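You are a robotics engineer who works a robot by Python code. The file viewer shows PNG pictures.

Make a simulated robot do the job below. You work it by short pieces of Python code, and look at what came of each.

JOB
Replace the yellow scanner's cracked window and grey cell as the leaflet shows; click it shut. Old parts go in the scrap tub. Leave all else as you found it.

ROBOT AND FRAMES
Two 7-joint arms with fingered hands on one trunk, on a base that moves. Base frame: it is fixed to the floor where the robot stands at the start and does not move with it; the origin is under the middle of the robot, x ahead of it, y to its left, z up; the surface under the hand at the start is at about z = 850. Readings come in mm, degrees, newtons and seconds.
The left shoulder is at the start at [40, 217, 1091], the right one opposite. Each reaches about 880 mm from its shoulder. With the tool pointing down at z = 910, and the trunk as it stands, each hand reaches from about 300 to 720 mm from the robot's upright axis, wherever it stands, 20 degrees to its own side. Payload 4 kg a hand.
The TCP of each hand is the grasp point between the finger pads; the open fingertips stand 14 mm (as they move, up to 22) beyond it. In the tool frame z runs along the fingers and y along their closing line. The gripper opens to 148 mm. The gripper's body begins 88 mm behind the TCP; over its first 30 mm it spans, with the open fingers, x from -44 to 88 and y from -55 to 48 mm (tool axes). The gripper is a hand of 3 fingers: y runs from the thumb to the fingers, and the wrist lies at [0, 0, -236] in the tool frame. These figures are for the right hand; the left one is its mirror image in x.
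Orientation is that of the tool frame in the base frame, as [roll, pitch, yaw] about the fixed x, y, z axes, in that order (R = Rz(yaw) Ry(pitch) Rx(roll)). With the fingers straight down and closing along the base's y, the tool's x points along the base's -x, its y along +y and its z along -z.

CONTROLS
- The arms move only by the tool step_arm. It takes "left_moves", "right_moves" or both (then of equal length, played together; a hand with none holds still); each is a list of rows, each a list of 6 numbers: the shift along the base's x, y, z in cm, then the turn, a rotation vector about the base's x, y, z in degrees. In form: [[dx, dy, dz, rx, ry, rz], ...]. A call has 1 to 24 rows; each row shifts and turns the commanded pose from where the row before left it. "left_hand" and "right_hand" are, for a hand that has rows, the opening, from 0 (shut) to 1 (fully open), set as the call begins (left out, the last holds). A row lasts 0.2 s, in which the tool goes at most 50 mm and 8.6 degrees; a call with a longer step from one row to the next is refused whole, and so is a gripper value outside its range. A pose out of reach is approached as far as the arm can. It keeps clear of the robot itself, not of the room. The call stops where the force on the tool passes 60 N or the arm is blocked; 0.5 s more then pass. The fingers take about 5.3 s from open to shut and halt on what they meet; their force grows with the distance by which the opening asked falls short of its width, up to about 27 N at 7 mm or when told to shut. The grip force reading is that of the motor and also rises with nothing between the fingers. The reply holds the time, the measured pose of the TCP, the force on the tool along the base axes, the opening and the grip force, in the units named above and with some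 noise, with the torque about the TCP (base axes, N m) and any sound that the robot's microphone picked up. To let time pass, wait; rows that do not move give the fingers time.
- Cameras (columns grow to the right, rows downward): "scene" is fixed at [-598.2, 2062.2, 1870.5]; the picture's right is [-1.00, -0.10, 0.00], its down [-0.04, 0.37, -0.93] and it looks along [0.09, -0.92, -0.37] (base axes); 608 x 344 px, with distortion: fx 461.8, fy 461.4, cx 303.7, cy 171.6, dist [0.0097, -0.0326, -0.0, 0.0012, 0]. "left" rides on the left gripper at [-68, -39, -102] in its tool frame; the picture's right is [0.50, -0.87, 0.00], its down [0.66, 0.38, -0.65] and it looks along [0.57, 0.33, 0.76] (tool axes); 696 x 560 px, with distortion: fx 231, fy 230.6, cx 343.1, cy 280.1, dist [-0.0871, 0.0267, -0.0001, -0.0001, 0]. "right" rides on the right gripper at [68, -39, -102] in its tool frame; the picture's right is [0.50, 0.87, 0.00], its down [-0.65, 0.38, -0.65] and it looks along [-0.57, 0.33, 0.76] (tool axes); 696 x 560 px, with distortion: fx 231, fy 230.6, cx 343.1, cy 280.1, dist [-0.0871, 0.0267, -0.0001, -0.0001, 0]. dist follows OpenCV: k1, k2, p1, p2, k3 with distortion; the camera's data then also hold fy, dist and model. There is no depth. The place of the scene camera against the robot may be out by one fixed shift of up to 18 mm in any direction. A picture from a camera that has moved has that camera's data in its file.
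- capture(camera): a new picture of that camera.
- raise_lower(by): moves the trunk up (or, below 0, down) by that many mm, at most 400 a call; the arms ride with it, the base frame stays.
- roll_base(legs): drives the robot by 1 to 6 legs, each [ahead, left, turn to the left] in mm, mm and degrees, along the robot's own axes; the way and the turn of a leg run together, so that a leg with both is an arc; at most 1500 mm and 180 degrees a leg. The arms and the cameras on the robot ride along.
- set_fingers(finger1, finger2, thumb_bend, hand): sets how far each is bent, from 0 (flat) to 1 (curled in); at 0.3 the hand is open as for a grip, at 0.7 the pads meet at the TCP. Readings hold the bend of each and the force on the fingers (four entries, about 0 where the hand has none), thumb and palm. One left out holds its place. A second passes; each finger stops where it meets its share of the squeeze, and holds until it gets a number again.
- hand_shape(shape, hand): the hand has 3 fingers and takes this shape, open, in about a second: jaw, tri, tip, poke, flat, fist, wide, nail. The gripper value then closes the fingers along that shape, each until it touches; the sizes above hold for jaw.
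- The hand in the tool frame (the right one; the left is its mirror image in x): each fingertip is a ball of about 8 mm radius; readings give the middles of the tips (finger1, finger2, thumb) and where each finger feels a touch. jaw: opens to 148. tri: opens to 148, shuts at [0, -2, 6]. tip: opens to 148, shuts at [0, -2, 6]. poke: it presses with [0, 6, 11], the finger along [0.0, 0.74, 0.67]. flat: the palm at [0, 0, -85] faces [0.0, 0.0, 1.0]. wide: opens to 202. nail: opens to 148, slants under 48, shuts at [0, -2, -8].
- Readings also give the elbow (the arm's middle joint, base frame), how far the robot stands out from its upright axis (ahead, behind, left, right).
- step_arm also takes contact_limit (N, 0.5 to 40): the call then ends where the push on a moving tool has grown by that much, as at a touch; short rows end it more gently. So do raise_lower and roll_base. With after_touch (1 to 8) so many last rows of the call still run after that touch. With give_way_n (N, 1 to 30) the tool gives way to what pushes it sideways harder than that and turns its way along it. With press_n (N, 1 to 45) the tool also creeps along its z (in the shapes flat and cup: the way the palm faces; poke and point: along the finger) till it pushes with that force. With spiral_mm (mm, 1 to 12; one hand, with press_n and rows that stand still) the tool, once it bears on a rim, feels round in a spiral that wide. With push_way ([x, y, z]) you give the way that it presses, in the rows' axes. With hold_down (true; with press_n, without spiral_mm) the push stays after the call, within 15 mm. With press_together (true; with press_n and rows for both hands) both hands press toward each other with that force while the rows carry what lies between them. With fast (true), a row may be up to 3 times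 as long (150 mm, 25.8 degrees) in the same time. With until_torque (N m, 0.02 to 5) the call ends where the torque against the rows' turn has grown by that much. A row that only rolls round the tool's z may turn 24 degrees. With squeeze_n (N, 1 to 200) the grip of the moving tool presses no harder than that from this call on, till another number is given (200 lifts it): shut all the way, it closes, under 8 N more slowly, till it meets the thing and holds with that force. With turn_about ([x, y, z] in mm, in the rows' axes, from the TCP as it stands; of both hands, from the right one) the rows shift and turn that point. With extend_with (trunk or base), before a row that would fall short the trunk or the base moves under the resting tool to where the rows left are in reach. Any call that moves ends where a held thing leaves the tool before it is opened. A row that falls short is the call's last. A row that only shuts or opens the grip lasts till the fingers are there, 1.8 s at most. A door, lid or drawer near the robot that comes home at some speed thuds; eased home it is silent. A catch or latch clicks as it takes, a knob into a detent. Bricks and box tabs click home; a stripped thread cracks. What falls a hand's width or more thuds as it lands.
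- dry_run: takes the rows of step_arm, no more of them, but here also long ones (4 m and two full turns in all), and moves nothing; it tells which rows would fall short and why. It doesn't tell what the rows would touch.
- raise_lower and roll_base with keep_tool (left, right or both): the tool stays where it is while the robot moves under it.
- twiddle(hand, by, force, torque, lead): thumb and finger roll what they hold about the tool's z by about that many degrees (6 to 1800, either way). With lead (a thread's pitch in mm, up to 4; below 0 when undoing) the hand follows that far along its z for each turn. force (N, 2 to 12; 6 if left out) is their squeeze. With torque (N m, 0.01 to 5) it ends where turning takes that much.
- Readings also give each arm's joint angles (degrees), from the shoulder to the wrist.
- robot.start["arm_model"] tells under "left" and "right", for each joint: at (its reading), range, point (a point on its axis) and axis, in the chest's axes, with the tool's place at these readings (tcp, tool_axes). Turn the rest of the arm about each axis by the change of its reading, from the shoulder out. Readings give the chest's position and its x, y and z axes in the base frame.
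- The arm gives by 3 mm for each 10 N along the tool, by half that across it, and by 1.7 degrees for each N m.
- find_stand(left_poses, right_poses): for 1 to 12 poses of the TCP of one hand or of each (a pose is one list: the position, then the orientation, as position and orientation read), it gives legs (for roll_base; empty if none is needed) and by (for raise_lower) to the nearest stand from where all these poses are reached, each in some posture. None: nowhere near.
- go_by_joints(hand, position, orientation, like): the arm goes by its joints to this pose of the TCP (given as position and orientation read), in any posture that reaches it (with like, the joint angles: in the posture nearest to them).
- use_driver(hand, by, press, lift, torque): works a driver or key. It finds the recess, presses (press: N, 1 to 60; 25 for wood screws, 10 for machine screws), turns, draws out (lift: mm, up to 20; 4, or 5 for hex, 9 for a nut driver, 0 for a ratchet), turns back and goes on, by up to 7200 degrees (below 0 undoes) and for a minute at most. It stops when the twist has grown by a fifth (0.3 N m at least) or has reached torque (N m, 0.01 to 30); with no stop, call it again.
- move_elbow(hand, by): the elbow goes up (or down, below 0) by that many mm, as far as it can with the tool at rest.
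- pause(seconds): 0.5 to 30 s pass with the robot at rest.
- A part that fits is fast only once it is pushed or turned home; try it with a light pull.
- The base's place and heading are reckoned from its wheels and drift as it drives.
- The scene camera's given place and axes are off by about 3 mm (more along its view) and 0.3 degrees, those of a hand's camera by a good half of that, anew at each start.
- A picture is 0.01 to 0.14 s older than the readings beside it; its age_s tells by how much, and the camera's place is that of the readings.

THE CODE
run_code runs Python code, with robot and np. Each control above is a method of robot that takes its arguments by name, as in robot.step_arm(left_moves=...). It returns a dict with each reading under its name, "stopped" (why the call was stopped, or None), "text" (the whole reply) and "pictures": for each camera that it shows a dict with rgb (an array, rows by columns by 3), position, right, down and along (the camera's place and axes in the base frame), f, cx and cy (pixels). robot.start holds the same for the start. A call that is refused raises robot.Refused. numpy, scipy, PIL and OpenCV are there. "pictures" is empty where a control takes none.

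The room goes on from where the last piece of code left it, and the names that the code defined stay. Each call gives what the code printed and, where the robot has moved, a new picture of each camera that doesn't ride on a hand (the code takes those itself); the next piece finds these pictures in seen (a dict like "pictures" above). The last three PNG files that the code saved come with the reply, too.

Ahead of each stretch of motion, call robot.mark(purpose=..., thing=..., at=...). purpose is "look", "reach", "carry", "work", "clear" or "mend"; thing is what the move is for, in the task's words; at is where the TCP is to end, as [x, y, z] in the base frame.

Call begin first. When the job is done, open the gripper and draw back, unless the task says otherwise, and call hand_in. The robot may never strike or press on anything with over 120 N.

Request:
begin()

```text
The code runs in /workdir/runs/start0.
time_s: 0.0
left_position: [563.5, 132.3, 1028.1]
left_orientation: [179.9, 0.0, 180.0]
left_force: [0.6, 0.2, 0.3]
left_wrist_torque: [-0.03, -0.02, 0.0]
left_grip_width: 147.8
left_finger_force: 0.1
left_shape: jaw
left_bend: [0.3, 0.3, 0.3]
left_finger forces: [0.1, 0.0, 0.0, 0.0, 0.1, 0.0]
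left_fingertips: [[-71.0, 40.5, 6.2], [71.9, 41.7, 6.0], [0.3, -81.7, 6.0]]
left_joint angles: [115.1, 21.9, -102.1, 73.3, -105.9, 115.9, -78.8]
left_elbow: [358.7, 325.0, 1234.7]
right_position: [385.2, -236.8, 1048.7]
right_orientation: [-179.9, -0.1, -180.0]
right_force: [0.1, 0.1, -0.5]
right_wrist_torque: [-0.01, 0.03, 0.02]
right_grip_width: 148.0
right_finger_force: 0.1
right_shape: jaw
right_bend: [0.3, 0.3, 0.3]
right_finger forces: [0.0, 0.0, 0.0, 0.0, 0.0, 0.1]
right_fingertips: [[70.7, 41.2, 6.0], [-70.4, 41.1, 6.0], [0.4, -82.2, 5.9]]
right_joint angles: [108.2, 49.4, -73.8, 117.1, -120.4, 142.5, 108.2]
right_elbow: [284.8, -475.8, 1180.9]
trunk travel left (down, up): [-261.0, 245.0]
robot x, y, heading: [-1.7, 1.1, -0.2]
stands out: [659.0, 276.0, 400.0, 547.0]
chest position: [4.2, -0.5, 1089.8]
chest axes: [[1.0, 0.0, -0.0046], [0.0, 1.0, 0.0007], [0.0046, -0.0007, 1.0]]
at 0 s; pictures: scene
```

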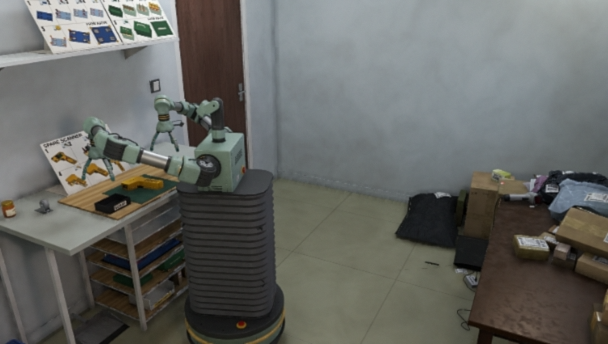

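```python
from PIL import Image
import cv2, json
print({k:(v if k not in('pictures','text') else None) for k,v in robot.start.items()})
def save(img,name,s=1):
    im=Image.fromarray(img)
    if s!=1: im=im.resize((int(im.width*s),int(im.height*s)),Image.LANCZOS)
    im.save(name)
L=robot.capture(camera='left'); R=robot.capture(camera='right')
print(L.keys()); 
pl=L['pictures']['left']; pr=R['pictures']['right']
print({k:v for k,v in pl.items() if k!='rgb'})
print({k:v for k,v in pr.items() if k!='rgb'})
save(pl['rgb'],'l.png',2); save(pr['rgb'],'r.png',2)
ps=robot.start['pictures']['scene']
save(ps['rgb'][90:290,0:260],'s.png',5)
```

```text
{'stopped': None, 'text': None, 'time_s': 0.0, 'left_position': [563.5, 132.3, 1028.1], 'left_orientation': [179.9, 0.0, 180.0], 'left_force': [0.6, 0.2, 0.3], 'left_wrist_torque': [-0.03, -0.02, 0.0], 'left_grip_width': 147.8, 'left_finger_force': 0.1, 'left_shape': 'jaw', 'left_bend': [0.3, 0.3, 0.3], 'left_finger forces': [0.1, 0.0, 0.0, 0.0, 0.1, 0.0], 'left_fingertips': [[-71.0, 40.5, 6.2], [71.9, 41.7, 6.0], [0.3, -81.7, 6.0]], 'left_joint angles': [115.1, 21.9, -102.1, 73.3, -105.9, 115.9, -78.8], 'left_elbow': [358.7, 325.0, 1234.7], 'right_position': [385.2, -236.8, 1048.7], 'right_orientation': [-179.9, -0.1, -180.0], 'right_force': [0.1, 0.1, -0.5], 'right_wrist_torque': [-0.01, 0.03, 0.02], 'right_grip_width': 148.0, 'right_finger_force': 0.1, 'right_shape': 'jaw', 'right_bend': [0.3, 0.3, 0.3], 'right_finger forces': [0.0, 0.0, 0.0, 0.0, 0.0, 0.1], 'right_fingertips': [[70.7, 41.2, 6.0], [-70.4, 41.1, 6.0], [0.4, -82.2, 5.9]], 'right_joint angles': [108.2, 49.4, -73.8, 117.1, -120.4, 142.5, 108.2], 'right_elbow': [284.8, -475.8, 1180.9], 'trunk travel left (down, up)': [-261.0, 245.0], 'robot x, y, heading': [-1.7, 1.1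, -0.2], 'stands out': [659.0, 276.0, 400.0, 547.0], 'chest position': [4.2, -0.5, 1089.8], 'chest axes': [[1.0, 0.0, -0.0046], [0.0, 1.0, 0.0007], [0.0046, -0.0007, 1.0]], 'pictures': None, 'arm_model': {'left': {'at': [115.11, 21.93, -102.08, 73.32, -105.95, 115.91, -78.77], 'range': [[-66.0, 170.0], [-23.0, 147.0], [-147.0, 147.0], [2.0, 144.0], [-164.0, 164.0], [-164.0, 164.0], [-172.0, 172.0]], 'point': [[35.0, 147.2, 0.9], [35.0, 217.3, 0.8], [126.8, 258.3, 44.4], [353.7, 326.5, 145.0], [431.3, 277.4, 164.1], [552.7, 133.5, 179.9], [553.2, 133.5, 124.9]], 'axis': [[0.0, -1.0, 0.0007], [-0.4285, 0.0006, 0.9035], [-0.8382, -0.3737, -0.3973], [0.3484, 0.1935, -0.9172], [-0.6426, 0.7617, -0.0835], [0.1639, 0.8498, 0.5009], [-0.0084, 0.0008, 1.0]], 'slides': [False, False, False, False, False, False, False], 'tcp': [554.7, 133.4, -55.8], 'tool_axes': [[-1.0, -0.0007, -0.0084], [-0.0007, 1.0, -0.0008], [0.0084, -0.0008, -1.0]]}, 'right': {'at': [108.24, 49.35, -73.8, 117.13, -120.4, 142.52, 108.23], 'range': [[-66.0, 170.0], [-23.0, 147.0], [-147.0, 147.0], [2.0, 144.0], [-164.0, 164.0], [-164.0, 164.0], [-172.0, 172.0]], 'point': [[35.0, -145.7, 1.1], [35.0, -215.8, 1.1], [102.7, -298.9, 23.8], [278.7, -474.1, 91.7], [326.1, -405.5, 134.9], [374.2, -235.0, 200.3], [374.6, -235.0, 145.3]], 'axis': [[0.0, -1.0, 0.0007], [0.3174, -0.0007, -0.9483], [0.6177, -0.7586, 0.2073], [-0.5056, -0.1812, 0.8436], [0.2545, 0.9029, 0.3464], [-0.2669, 0.8221, -0.5029], [0.0081, -0.0006, -1.0]], 'slides': [False, False, False, False, False, False, False], 'tcp': [376.1, -235.1, -35.4], 'tool_axes': [[-1.0, -0.0002, -0.0081], [-0.0002, 1.0, -0.0006], [0.0081, -0.0006, -1.0]]}}}
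dict_keys(['stopped', 'text', 'taken', 'pictures'])
{'position': array([ 632.3,   94.6, 1130.3]), 'right': array([-4.992e-01, -8.665e-01, -5.000e-04]), 'down': array([-0.6545,  0.3766,  0.6555]), 'along': array([-0.5678,  0.3275, -0.7552]), 'f': 231.0, 'cx': 343.1, 'cy': 280.1, 'fy': 230.6, 'dist': array([-0.0871,  0.0267, -0.0001, -0.0001,  0.    ]), 'model': 'radial', 'age_s': 0.041}
{'position': array([ 318.6, -276.4, 1152. ]), 'right': array([-0.4987,  0.8668,  0.0017]), 'down': array([0.6568, 0.3766, 0.6533]), 'along': array([ 0.5656,  0.3269, -0.7571]), 'f': 231.0, 'cx': 343.1, 'cy': 280.1, 'fy': 230.6, 'dist': array([-0.0871,  0.0267, -0.0001, -0.0001,  0.    ]), 'model': 'radial', 'age_s': 0.037}
at 0 s; pictures: l.png, r.png, s.png
```

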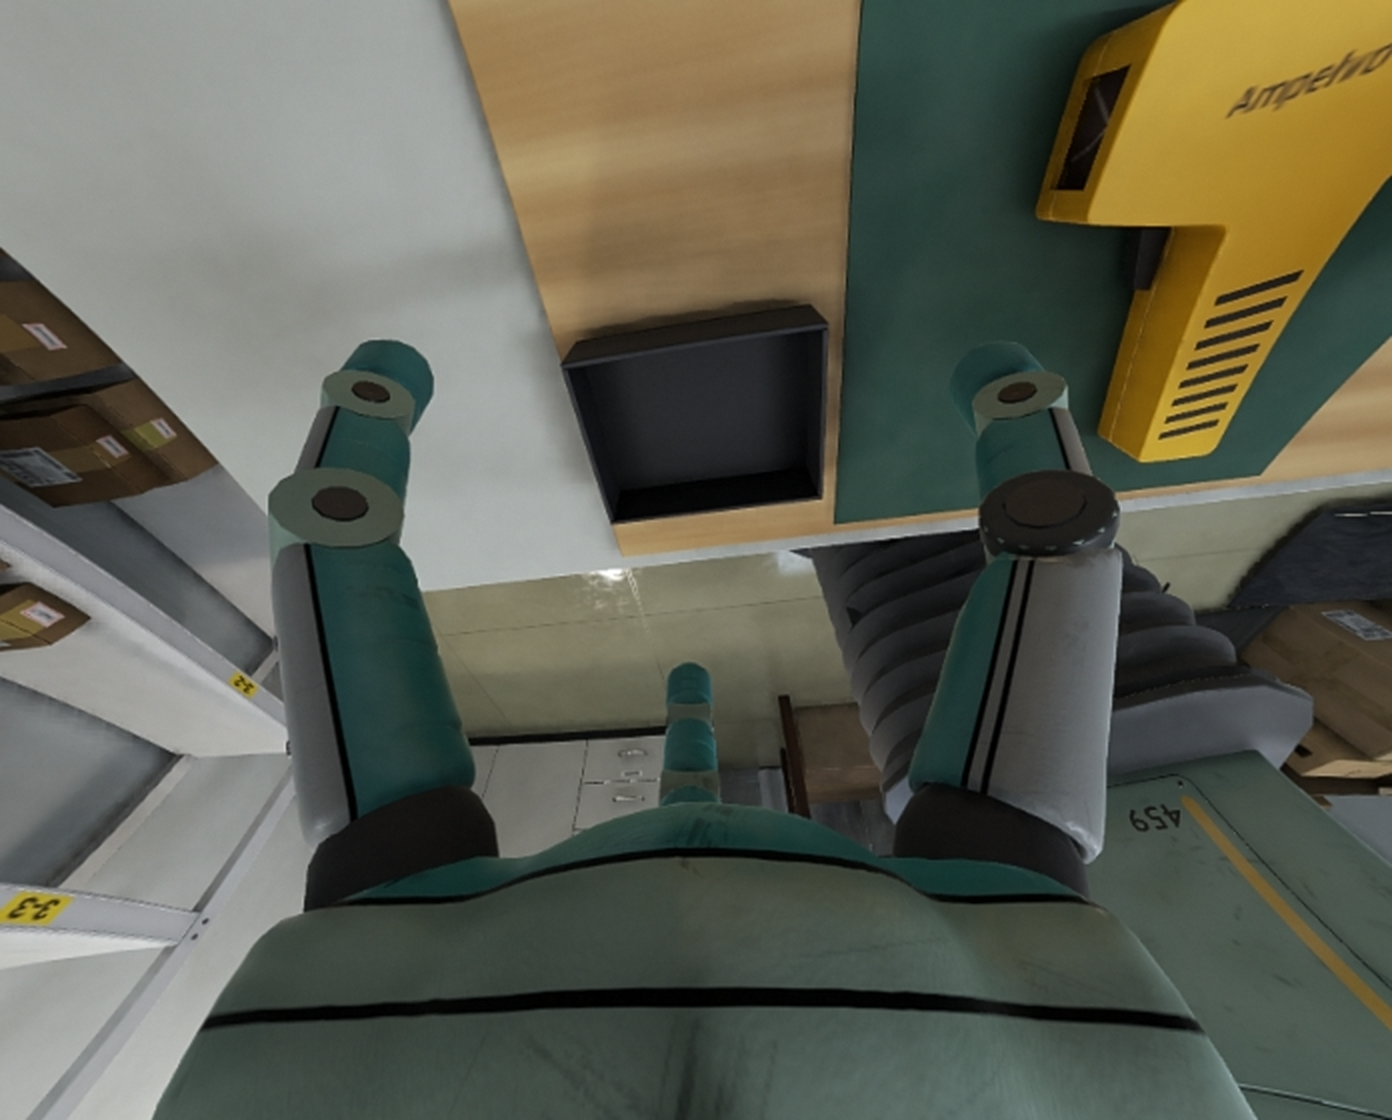

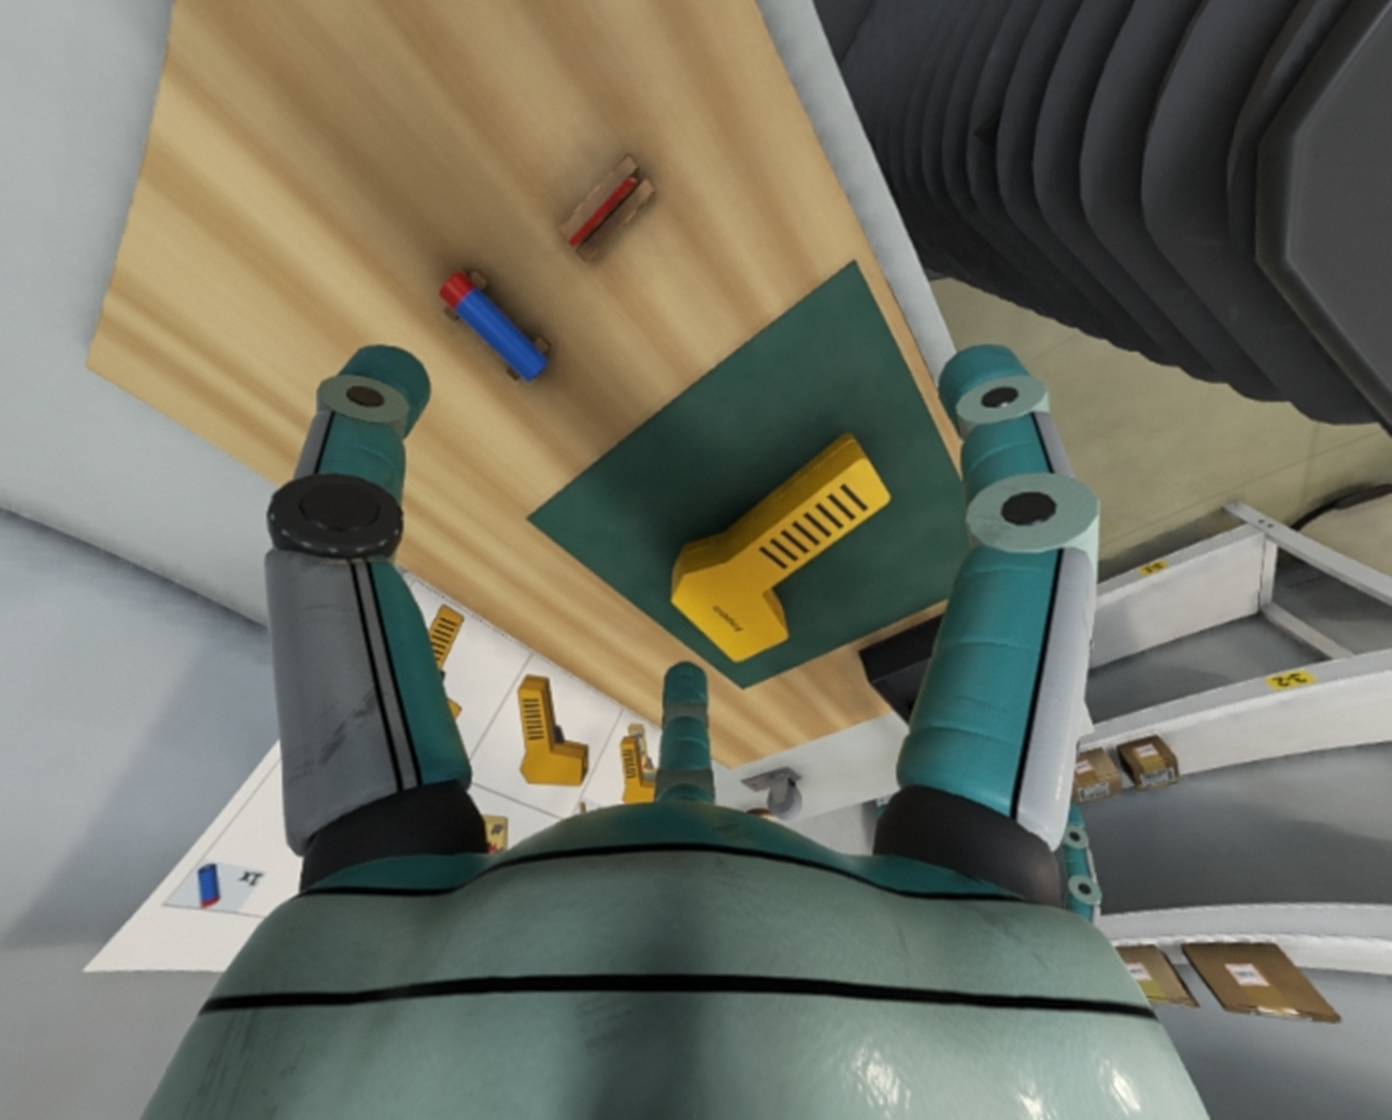

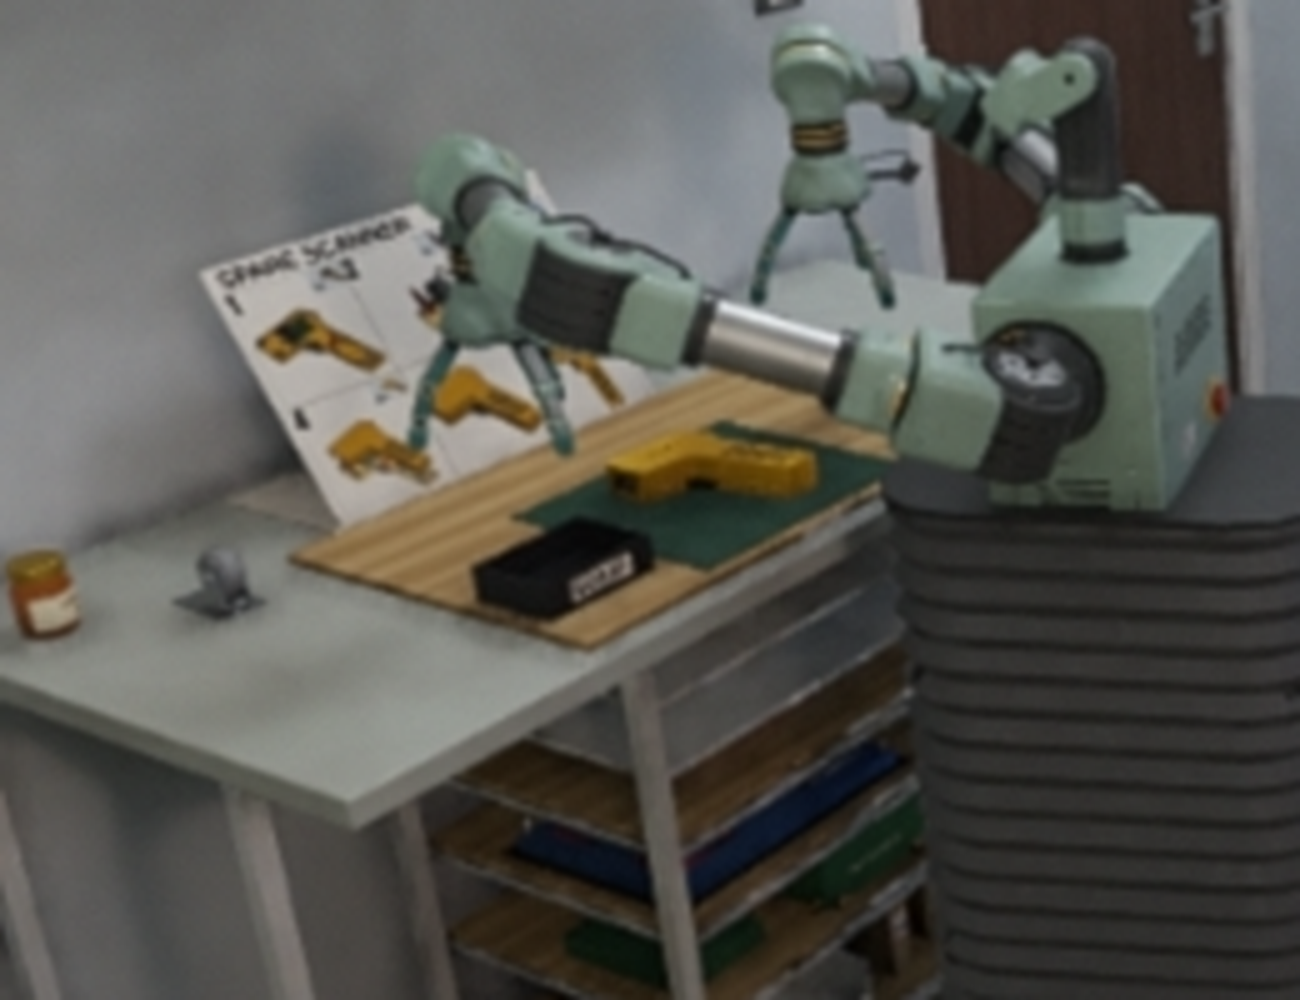

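```python
from scipy.spatial.transform import Rotation as Rot
def camK(p): return np.array([[p['f'],0,p['cx']],[0,p.get('fy',p['f']),p['cy']],[0,0,1]])
def camR(p): return np.array([p['right'],p['down'],p['along']],float)
def proj(p,P):
    P=np.asarray(P,float); sh=P.shape
    Q=(P.reshape(-1,3)-p['position'])@camR(p).T
    z=np.where(Q[:,2]>1e-3,Q[:,2],np.nan)
    x=Q[:,0]/z;y=Q[:,1]/z
    k1,k2,p1,p2,k3=p['dist']; r2=x*x+y*y
    d=1+k1*r2+k2*r2*r2+k3*r2**3
    xd=x*d+2*p1*x*y+p2*(r2+2*x*x); yd=y*d+p1*(r2+2*y*y)+2*p2*x*y
    return np.stack([p['f']*xd+p['cx'],p.get('fy',p['f'])*yd+p['cy']],-1).reshape(sh[:-1]+(2,))
def ray(p,uv):
    n=cv2.undistortPointsIter(np.array([[uv]],float),camK(p),np.array(p['dist'],float),None,None,(3,100,1e-9))[0,0]
    d=camR(p).T@np.array([n[0],n[1],1.]); return d/np.linalg.norm(d)
def onz(p,uv,z):
    d=ray(p,uv); return p['position']+d*(z-p['position'][2])/d[2]
def tri(obs):
    A=np.zeros((3,3));b=np.zeros(3)
    for p,uv in obs:
        d=ray(p,uv);M=np.eye(3)-np.outer(d,d);A+=M;b+=M@p['position']
    X=np.linalg.solve(A,b)
    return X,[np.round(proj(p,X)-np.array(uv),1) for p,uv in obs]
def planeview(p,O,U,V,nu,nv,s):
    # O: top-left; U right dir, V down dir; size mm; s px/mm
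    u,v=np.meshgrid(np.arange(int(nu*s))/s,np.arange(int(nv*s))/s)
    P=np.array(O)+u[...,None]*np.array(U)+v[...,None]*np.array(V)
    uv=np.nan_to_num(proj(p,P),nan=-10).astype(np.float32)
    return cv2.remap(p['rgb'],uv[...,0],uv[...,1],cv2.INTER_CUBIC)
def top(p,z,x0,x1,y0,y1,s=2,grid=50):
    im=planeview(p,[x1,y1,z],[0,-1,0],[-1,0,0],y1-y0,x1-x0,s).copy()
    if grid:
        ov=im.copy()
        for x in range(int(np.ceil(x0/grid)*grid),int(x1)+1,grid):
            r=int(round((x1-x)*s)); cv2.line(ov,(0,r),(im.shape[1],r),(255,255,255),1); cv2.putText(im,str(x),(2,r-2),0,0.45,(255,0,255),1); cv2.putText(ov,str(x),(2,r-2),0,0.45,(255,0,255),1)
        for y in range(int(np.ceil(y0/grid)*grid),int(y1)+1,grid):
            c=int(round((y1-y)*s)); cv2.line(ov,(c,0),(c,im.shape[0]),(255,255,255),1); cv2.putText(im,str(y),(c+2,12),0,0.45,(255,0,255),1); cv2.putText(ov,str(y),(c+2,12),0,0.45,(255,0,255),1)
        im=cv2.addWeighted(im,0.75,ov,0.25,0)
    return im
pl0,pr0,ps0=pl,pr,ps
print('mat corner near-left',tri([(pl,(835/2,522/2)),(ps,(707/5,90+569/5))]))
print('mat corner near-right',tri([(pl,(1262/2,475/2)),(pr,(856/2,260/2))]))
print('mat far-left',tri([(pr,(744/2,688/2)),(ps,(512/5,90+517/5))]))
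print('mat far-right',tri([(pr,(527/2,518/2)),(ps,(722/5,90+421/5))]))
print('handle end corner',tri([(pl,(1143/2,461/2)),(pr,(891/2,500/2))]))
print('inner corner',tri([(pl,(1226/2,227/2)),(pr,(764/2,594/2))]))
for n,uv in dict(bl=(343/5,90+524/5),tl=(198/5,90+272/5),tr=(532/5,90+170/5)).items():
    print(n,onz(ps,uv,850))
print('leaflet tr',tri([(ps,(532/5,90+170/5)),(pr,(84/2,970/2))]))
save(top(pr,850,250,800,-450,350,1.6),'a.png'); save(top(pl,850,250,800,-450,350,1.6),'b.png')
```

```text
mat corner near-left (array([402.38410566,  95.03680171, 863.95101011]), [array([4.5, 2.6]), array([-1.2,  1. ])])
mat corner near-right (array([ 300.47838759, -178.91124564,  863.99093904]), [array([ 0.5, -0.6]), array([ 0.9, -0.3])])
mat far-left (array([654.08009351, -10.63308582, 868.38248214]), [array([ 0.3, -1. ]), array([-0.3, -0.3])])
mat far-right (array([ 545.11607841, -280.21125741,  871.71880807]), [array([ 0.9, -3. ]), array([-0.7, -0.5])])
handle end corner (array([393.61077748, -76.81560368, 900.83146796]), [array([ 0.3, -0.5]), array([ 0.5, -0.1])])
inner corner (array([507.02969881, -97.30754715, 899.1220457 ]), [array([ 0.9, -1. ]), array([ 0.4, -0.1])])
bl [842.22192219 -11.17741535 850.        ]
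tl [1513.33909823 -779.91927566  850.        ]
tr [ 1298.37962584 -1308.63863894   850.        ]
leaflet tr (array([ 791.37093506, -405.99174342, 1117.69373979]), [array([0. , 0.9]), array([-9. ,  7.8])])
at 0 s; pictures: a.png, b.png
```

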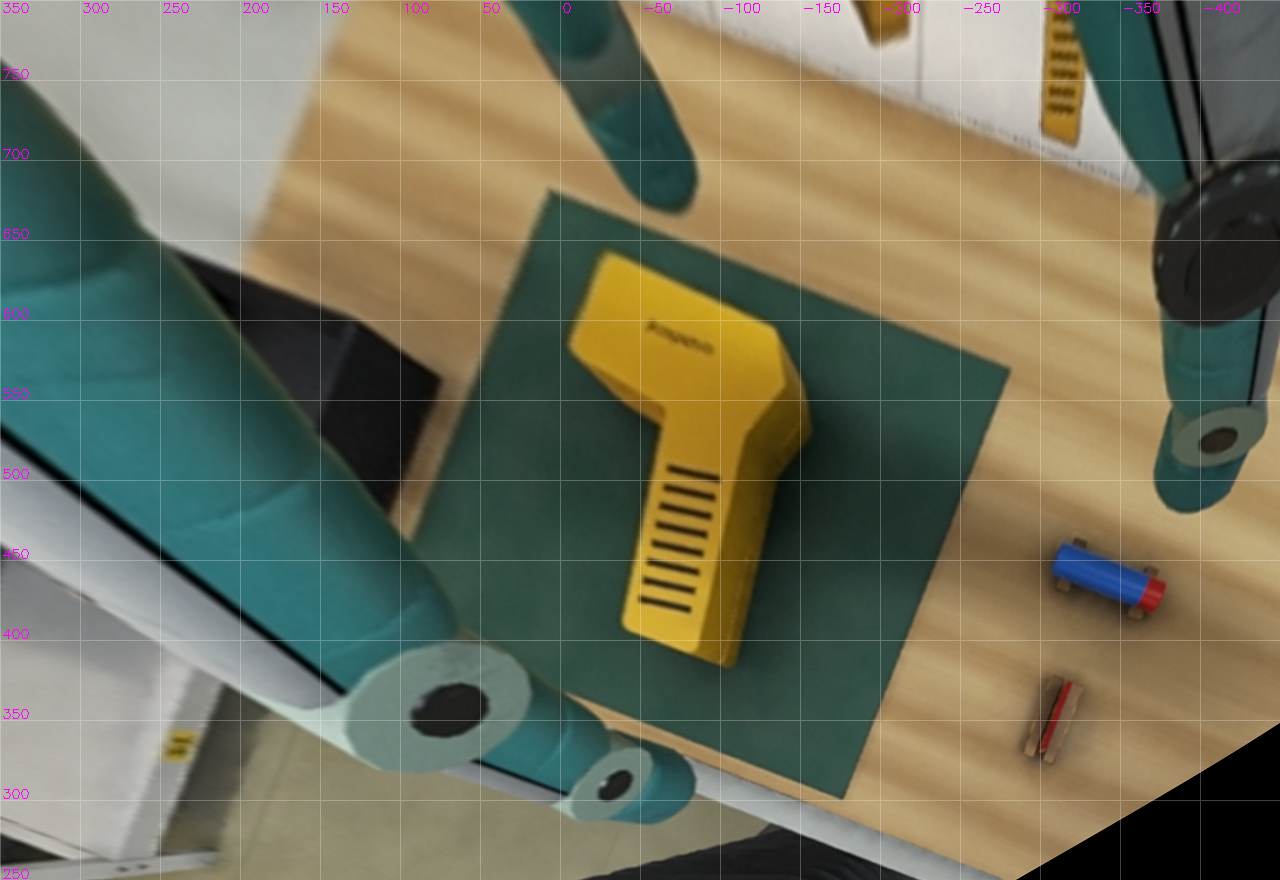

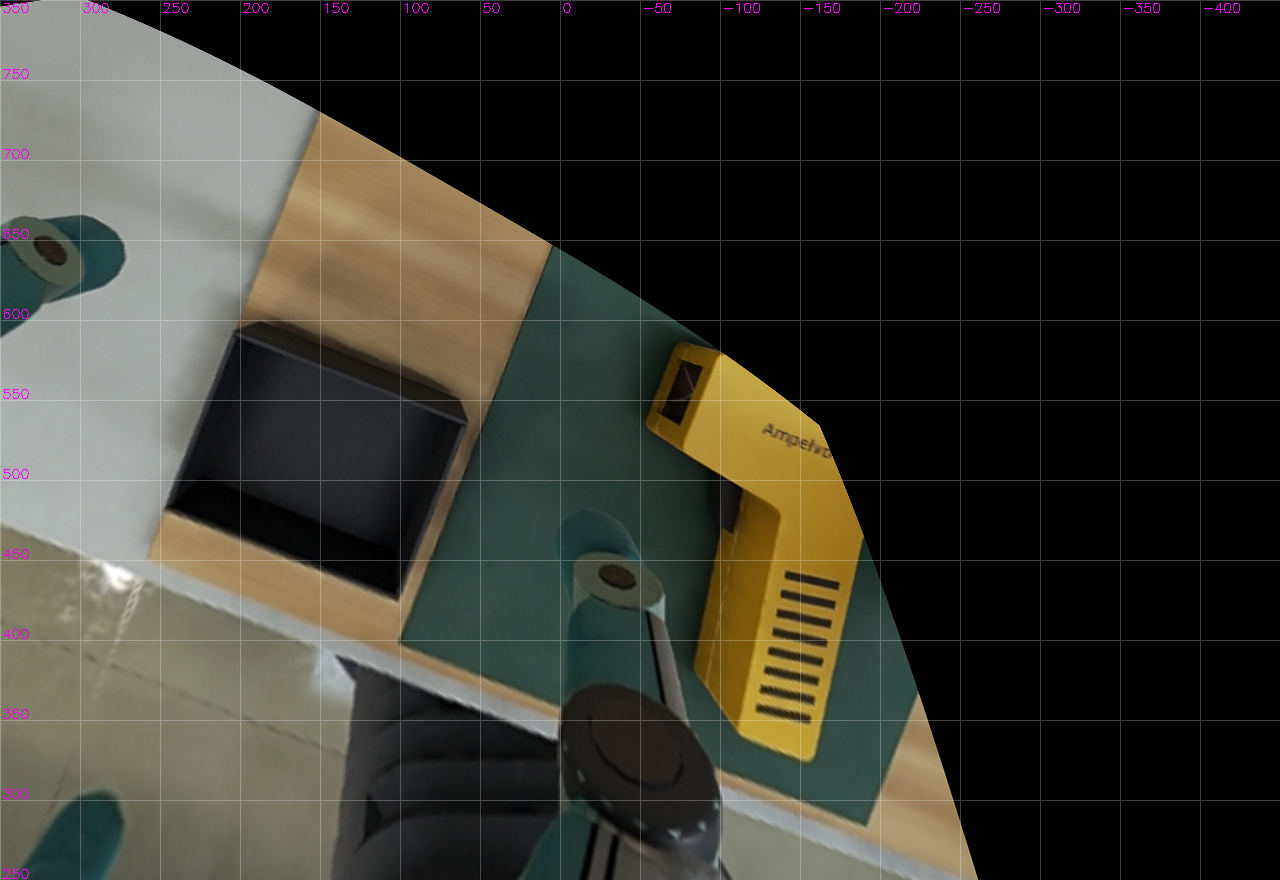

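```python
def Rm(o): return Rot.from_euler('xyz',o,degrees=True).as_matrix()
def eul(R): return Rot.from_matrix(R).as_euler('xyz',degrees=True)
np.set_printoptions(precision=2,suppress=True,linewidth=160)
st=dict(robot.start)
CAM={}
for h,p in(('left',pl0),('right',pr0)):
    Rt=Rm(st[h+'_orientation']); 
    CAM[h]=(Rt.T@(p['position']-np.array(st[h+'_position'])), Rt.T@camR(p).T)
    print(CAM[h])
def camat(h,pos,R):
    t,C=CAM[h]; Cw=R@C
    p=dict(pl0 if h=='left' else pr0); p['position']=np.array(pos)+R@t; p['right'],p['down'],p['along']=Cw.T
    return p
bl=onz(ps0,(343/5,90+524/5),860); tl=onz(ps0,(198/5,90+272/5),1118); tr=onz(ps0,(532/5,90+170/5),1118)
print(bl,tl,tr,onz(pr0,(42,485),1118),onz(pr0,(200,284),860),onz(pr0,(325,360),860))
for z in (1080,1100,1120,1140): print(z,onz(ps0,(198/5,90+272/5),z),onz(ps0,(532/5,90+170/5),z),onz(pr0,(42,485),z))
ims=[robot.capture(camera='scene')['pictures']['scene']['rgb'].astype(float) for i in range(6)]
av=np.mean(ims,0).astype(np.uint8)
save(av[0:70,10:190],'s.png',7)
save(av[120:225,30:190],'s2.png',8)
```

```text
(array([ -68.8 ,  -37.52, -102.27]), array([[ 0.5 ,  0.65,  0.57],
       [-0.87,  0.38,  0.33],
       [-0.  , -0.65,  0.76]]))
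(array([  66.78,  -39.78, -103.11]), array([[ 0.5 , -0.66, -0.57],
       [ 0.87,  0.38,  0.33],
       [-0.  , -0.66,  0.76]]))
[828.11   9.14 860.  ] [ 958.81  -33.53 1118.  ] [ 800.31 -423.4  1118.  ] [ 726.4  -386.85 1118.  ] [ 668.92 -362.67  860.  ] [780.14 -60.78 860.  ]
1080 [1037.44 -139.36 1080.  ] [ 870.93 -548.92 1080.  ] [1182.18 -510.3  1080.  ]
1100 [ 996.06  -83.66 1100.  ] [ 833.76 -482.86 1100.  ] [ 942.29 -445.33 1100.  ]
1120 [ 954.68  -27.96 1120.  ] [ 796.59 -416.8  1120.  ] [ 702.41 -380.36 1120.  ]
1140 [ 913.29   27.74 1140.  ] [ 759.42 -350.73 1140.  ] [ 462.53 -315.38 1140.  ]
at 0 s; pictures: s.png, s2.png
```

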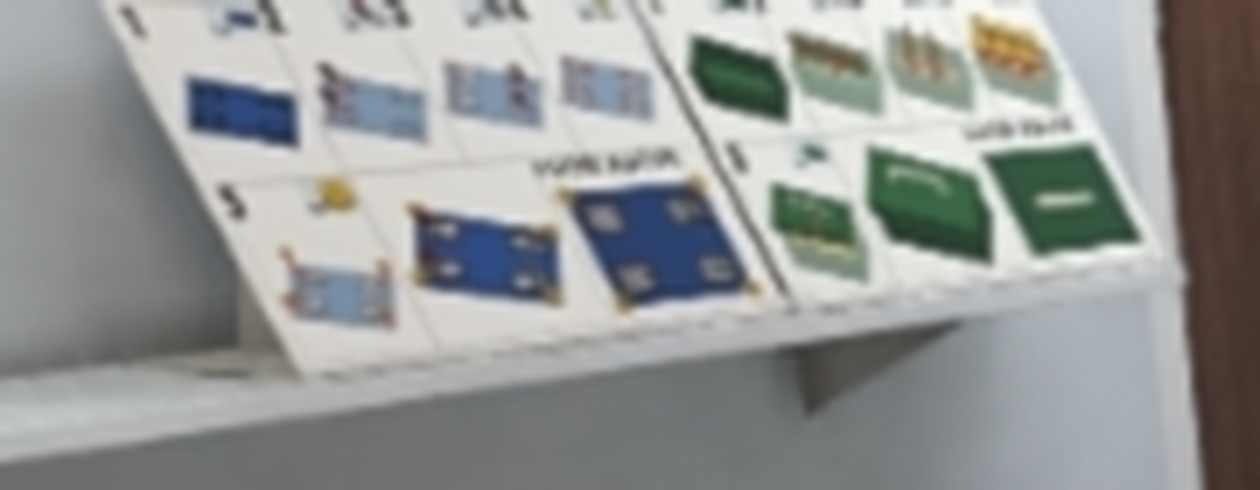

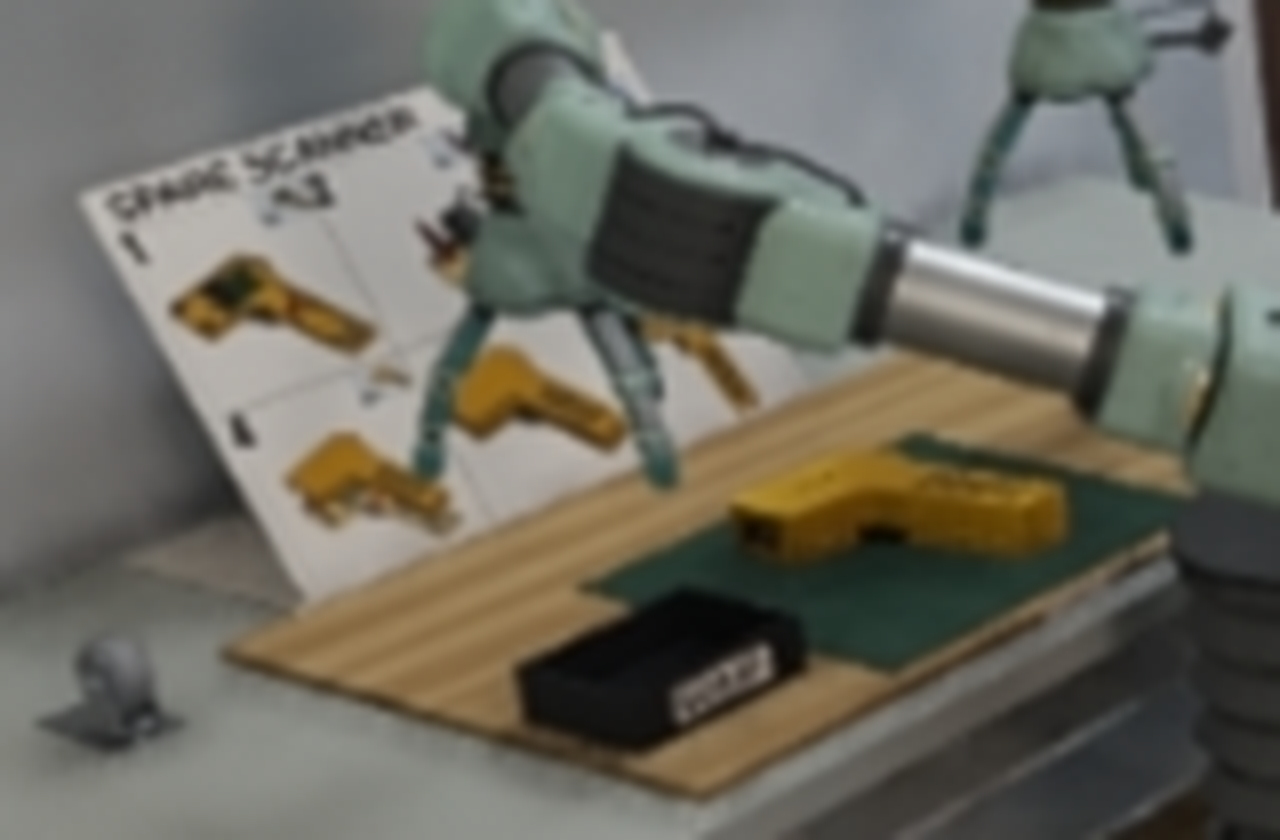

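```python
mask=np.zeros((560,696),np.uint8)
for poly in ([(345,345),(430,345),(430,420),(405,560),(470,780),(490,855),(300,890),(265,500),(315,400)],
             [(940,345),(1030,345),(1100,500),(1070,920),(875,860),(900,780),(965,520)],
             [(660,660),(710,660),(715,810),(655,810)],
             [(140,1120),(270,900),(490,850),(600,810),(780,810),(880,855),(1100,915),(1230,1120)]):
    cv2.fillPoly(mask,[(np.array(poly)/2).astype(np.int32)],1)
LO=np.array([959,-38,1115.]); LU=np.array([-159,-389,0.]);LU/=np.linalg.norm(LU); LV=np.array([828,12,860.])-LO; LV-=LU*(LV@LU); LV/=np.linalg.norm(LV); LN=np.cross(LV,LU)
print(LN)
g=np.array([LO+LU*u+LV*v for u in np.linspace(15,405,21) for v in np.linspace(35,285,13)])
hp=np.array([[71,41,14],[-71,41,14],[0,-82,14],[88,-55,-100],[0,0,-236]])
rng=np.random.default_rng(0)
def score(x):
    pos=x[:3]; R=Rot.from_rotvec(x[3:],degrees=True).as_matrix()@Rm(st['right_orientation'])
    H=pos+hp@R.T
    if ((H-LO)@LN).min()<70 or H[:,2].min()<980 or H[:,1].max()>-40: return -9
    p=camat('right',pos,R); uv=proj(p,g)
    if np.isnan(uv).any(): return -9
    ok=(uv[:,0]>3)&(uv[:,0]<692)&(uv[:,1]>3)&(uv[:,1]<556)
    ii=np.clip(uv.astype(int),0,[695,559]); ok&=mask[ii[:,1],ii[:,0]]==0
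    a=proj(p,g+LU)-uv;b=proj(p,g+LV)-uv
    s=np.linalg.svd(np.stack([a,b],-1),compute_uv=False)[:,1]
    return np.mean(np.minimum(s,1.2))*0.5+s.min()*.5-4*(1-ok.mean())-0.002*np.linalg.norm(x[3:])
best=np.array([600,-200,1100,0,-45,-40.]);bs=score(best)
for it in range(8000):
    x=best+rng.normal(size=6)*np.array([30,30,30,8,8,8])*rng.choice([.2,.5,1,2])
    s=score(x)
    if s>bs:best,bs=x,s
print(best,bs)
R=Rot.from_rotvec(best[3:],degrees=True).as_matrix()@Rm(st['right_orientation'])
p=camat('right',best[:3],R);print(p['position'],p['along'],R)
im=pr0['rgb'].copy()
for u in proj(p,g): cv2.circle(im,(int(u[0]),int(u[1])),2,(255,0,0),-1)
save(im,'a.png')
d=best[:3]-st['right_position']
print(robot.dry_run(right_moves=[list(d/10/12)+list(best[3:]/12)]*12)['text'])
```

```text
[-0.81  0.33  0.48]
[ 668.6  -139.53 1154.51   -0.67  -24.15  -49.68] 0.5126598881916088
[ 564.67  -97.81 1218.79] [ 0.83 -0.34 -0.44] [[-0.57  0.74  0.35]
 [ 0.74  0.65 -0.18]
 [-0.36  0.16 -0.92]]
every row is in reach
right fingertips at the last pose, as now bent (base frame): [[660.0, -61.0, 1132.0], [741.0, -165.0, 1184.0], [609.0, -193.0, 1138.0]]
at 0 s; pictures: scene, a.png
```

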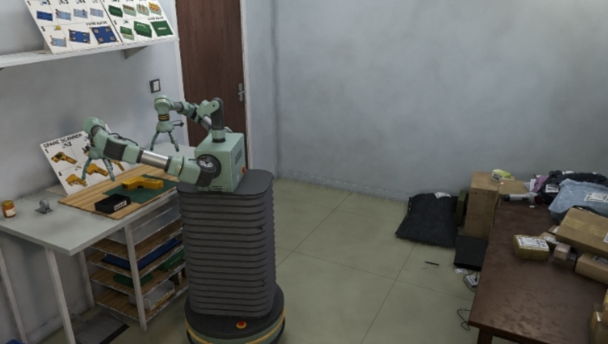

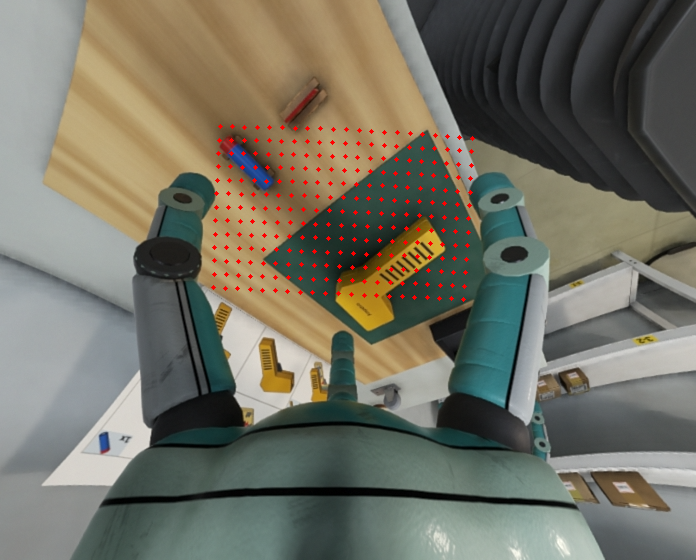

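```python
from scipy.spatial.transform import Slerp
def upd(r):
    for k,v in r.items():
        if k not in('pictures',): st[k]=v
    return r
def pose(h): return np.array(st[h+'_position'],float),Rm(st[h+'_orientation'])
def rows_from(p0,R0,wps,v=40,w=8):
    rows=[]
    for wp in wps:
        p1=np.array(wp[0],float); R1=wp[1] if len(wp)>1 and wp[1] is not None else R0
        vv=wp[2] if len(wp)>2 else v
        rv=Rot.from_matrix(R1@R0.T).as_rotvec(degrees=True); d=p1-p0
        n=max(1,int(np.ceil(max(np.linalg.norm(d)/vv,np.linalg.norm(rv)/w))))
        rows+=[[float(a) for a in list(d/10/n)+list(rv/n)]]*n
        p0,R0=p1,R1
    return rows
def brief(h,r):
    print('t',r.get('time_s'),'stopped:',r['stopped'],'|pos',r[h+'_position'],'ori',r[h+'_orientation'],'F',r[h+'_force'],'T',r[h+'_wrist_torque'],'w',r[h+'_grip_width'],'gf',r[h+'_finger_force'],r[h+'_finger forces'])
    ex=[l for l in r['text'].split('\n') if not l.startswith(('left_','right_','time_s','trunk','robot x','stands out','chest'))]
    if ex: print('   ',ex)
    known=set(robot.start.keys())
    ek={k:v for k,v in r.items() if k not in known}
    if ek: print('   ',ek)
def step(h,rows,grip=None,**kw):
    a={h+'_moves':rows}
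    if grip is not None:a[h+'_hand']=float(grip)
    r=upd(robot.step_arm(**a,**kw)); brief(h,r); return r
def go(h,wps,grip=None,v=40,w=8,**kw):
    return step(h,rows_from(*pose(h),wps,v,w),grip,**kw)
def cap(c,n=4):
    ps_=[robot.capture(camera=c)['pictures'][c] for i in range(n)]
    p=dict(ps_[-1]); p['rgb']=np.mean([q['rgb'].astype(float) for q in ps_],0).round().astype(np.uint8)
    for k in('position','right','down','along'): p[k]=np.mean([q[k] for q in ps_],0)
    return p
Rlook=R.copy(); plook=best[:3].copy()
robot.mark(purpose='look',thing='the leaflet',at=[float(a) for a in plook])
r=go('right',[(plook,Rlook)])
print(r['pictures'].keys())
pr1=cap('right')
save(pr1['rgb'][::-1,::-1],'r.png',2)
save(planeview(pr1,LO-LU*20-LV*20,LU,LV,460,340,3.2),'a.png')
```

```text
t 3.1 stopped: None |pos [667.3, -136.8, 1156.7] ori [170.4, 21.2, 127.9] F [-0.4, -0.7, 0.6] T [0.0, 0.02, 0.02] w 148.0 gf 0.0 [0.0, 0.1, 0.1, 0.1, 0.0, 0.1]
    ["right joints allow a turn about the tool's z of: [50.0, -300.0]"]
    {"right joints allow a turn about the tool's z of": [50.0, -300.0]}
dict_keys([])
at 3 s; pictures: scene, r.png, a.png
```

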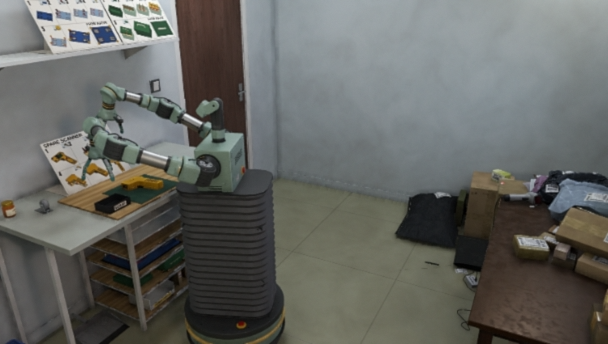

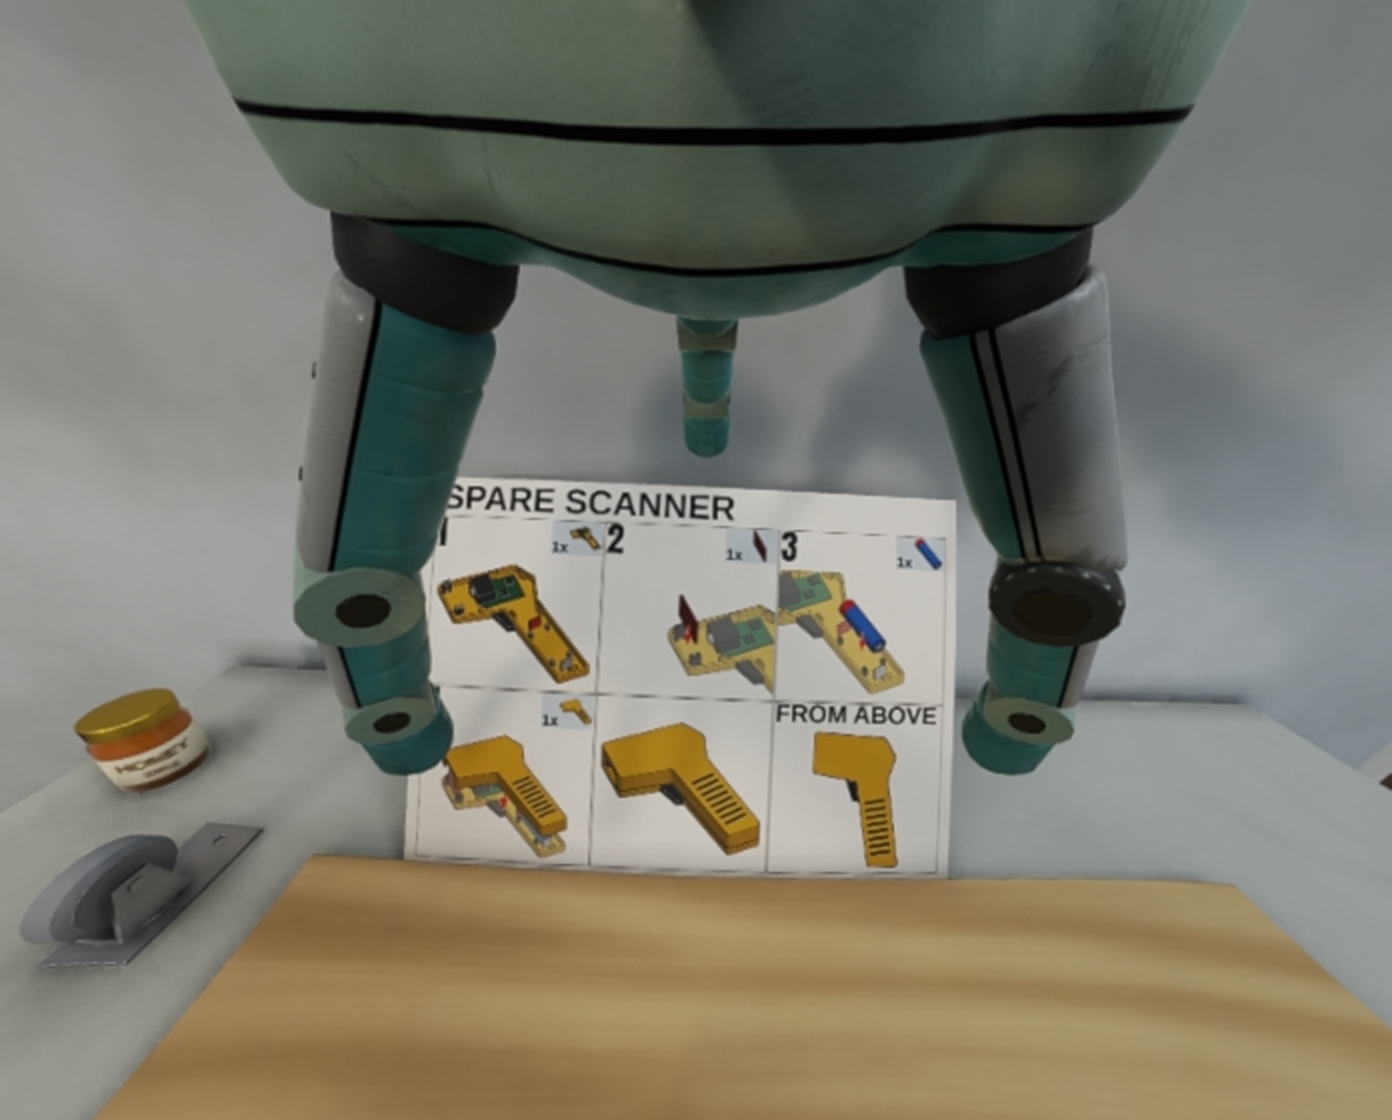

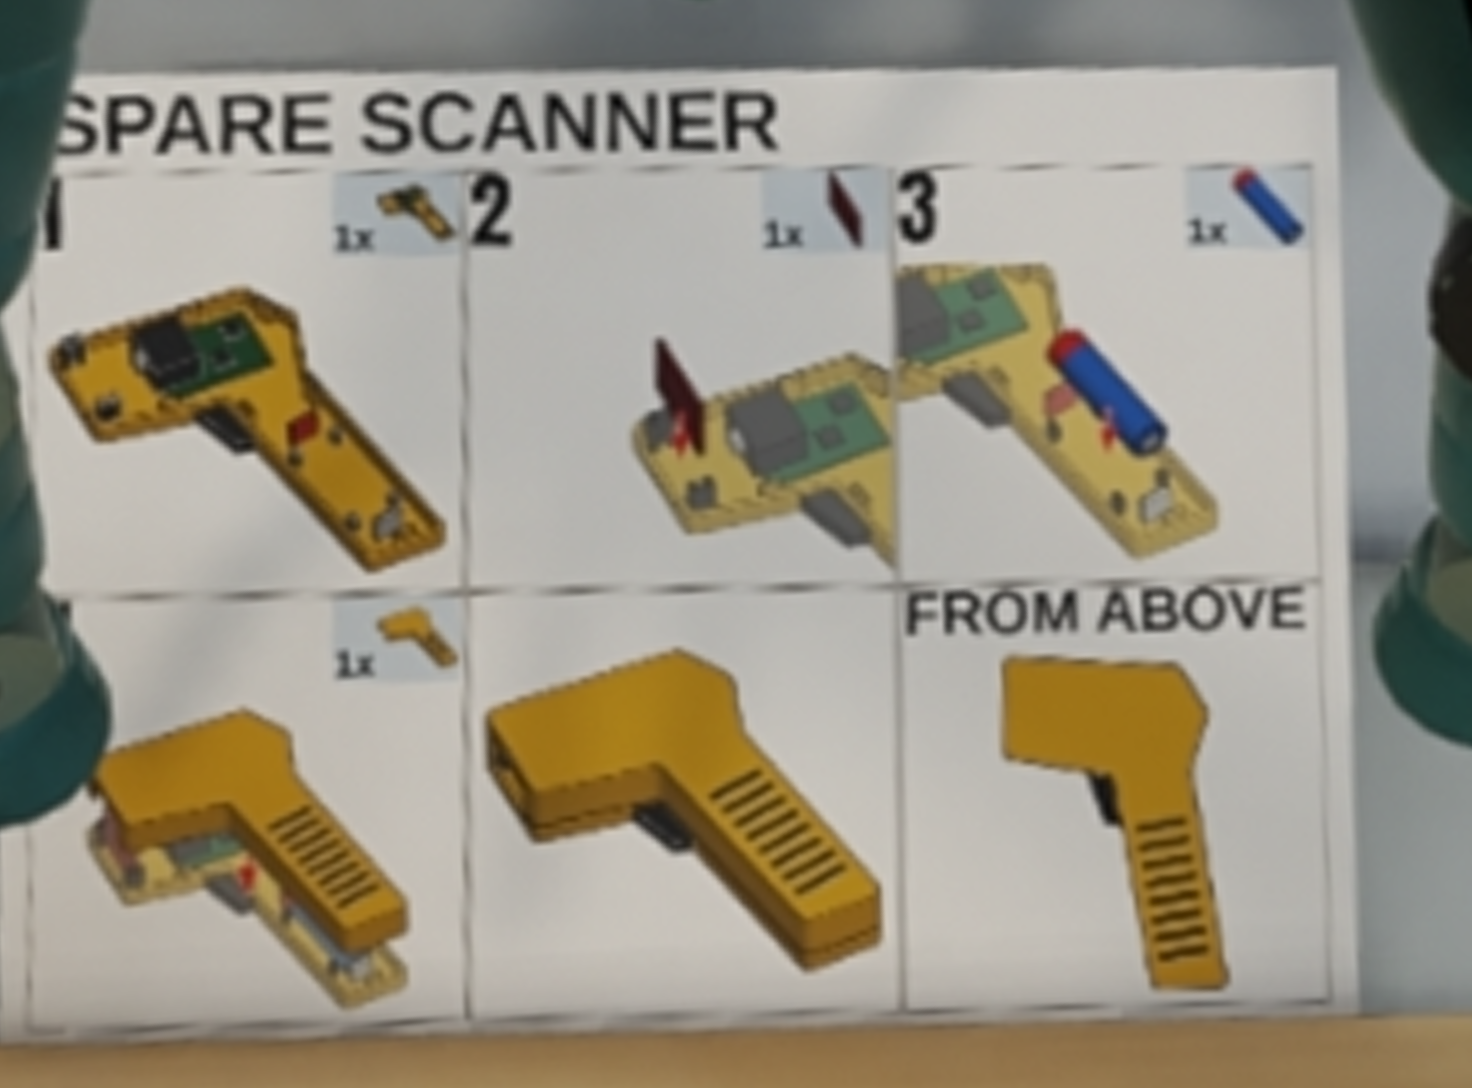

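```python
pr1=cap('right',12)
save(planeview(pr1,LO+LU*-15+LV*50,LU,LV,280,120,5.5),'a.png')
pl1=cap('left',12)
save(pl1['rgb'][0:250,490:696],'b.png',5)
save(pr0['rgb'][60:340,200:460],'c.png',5)
```

```text
at 3 s; pictures: a.png, b.png, c.png
```

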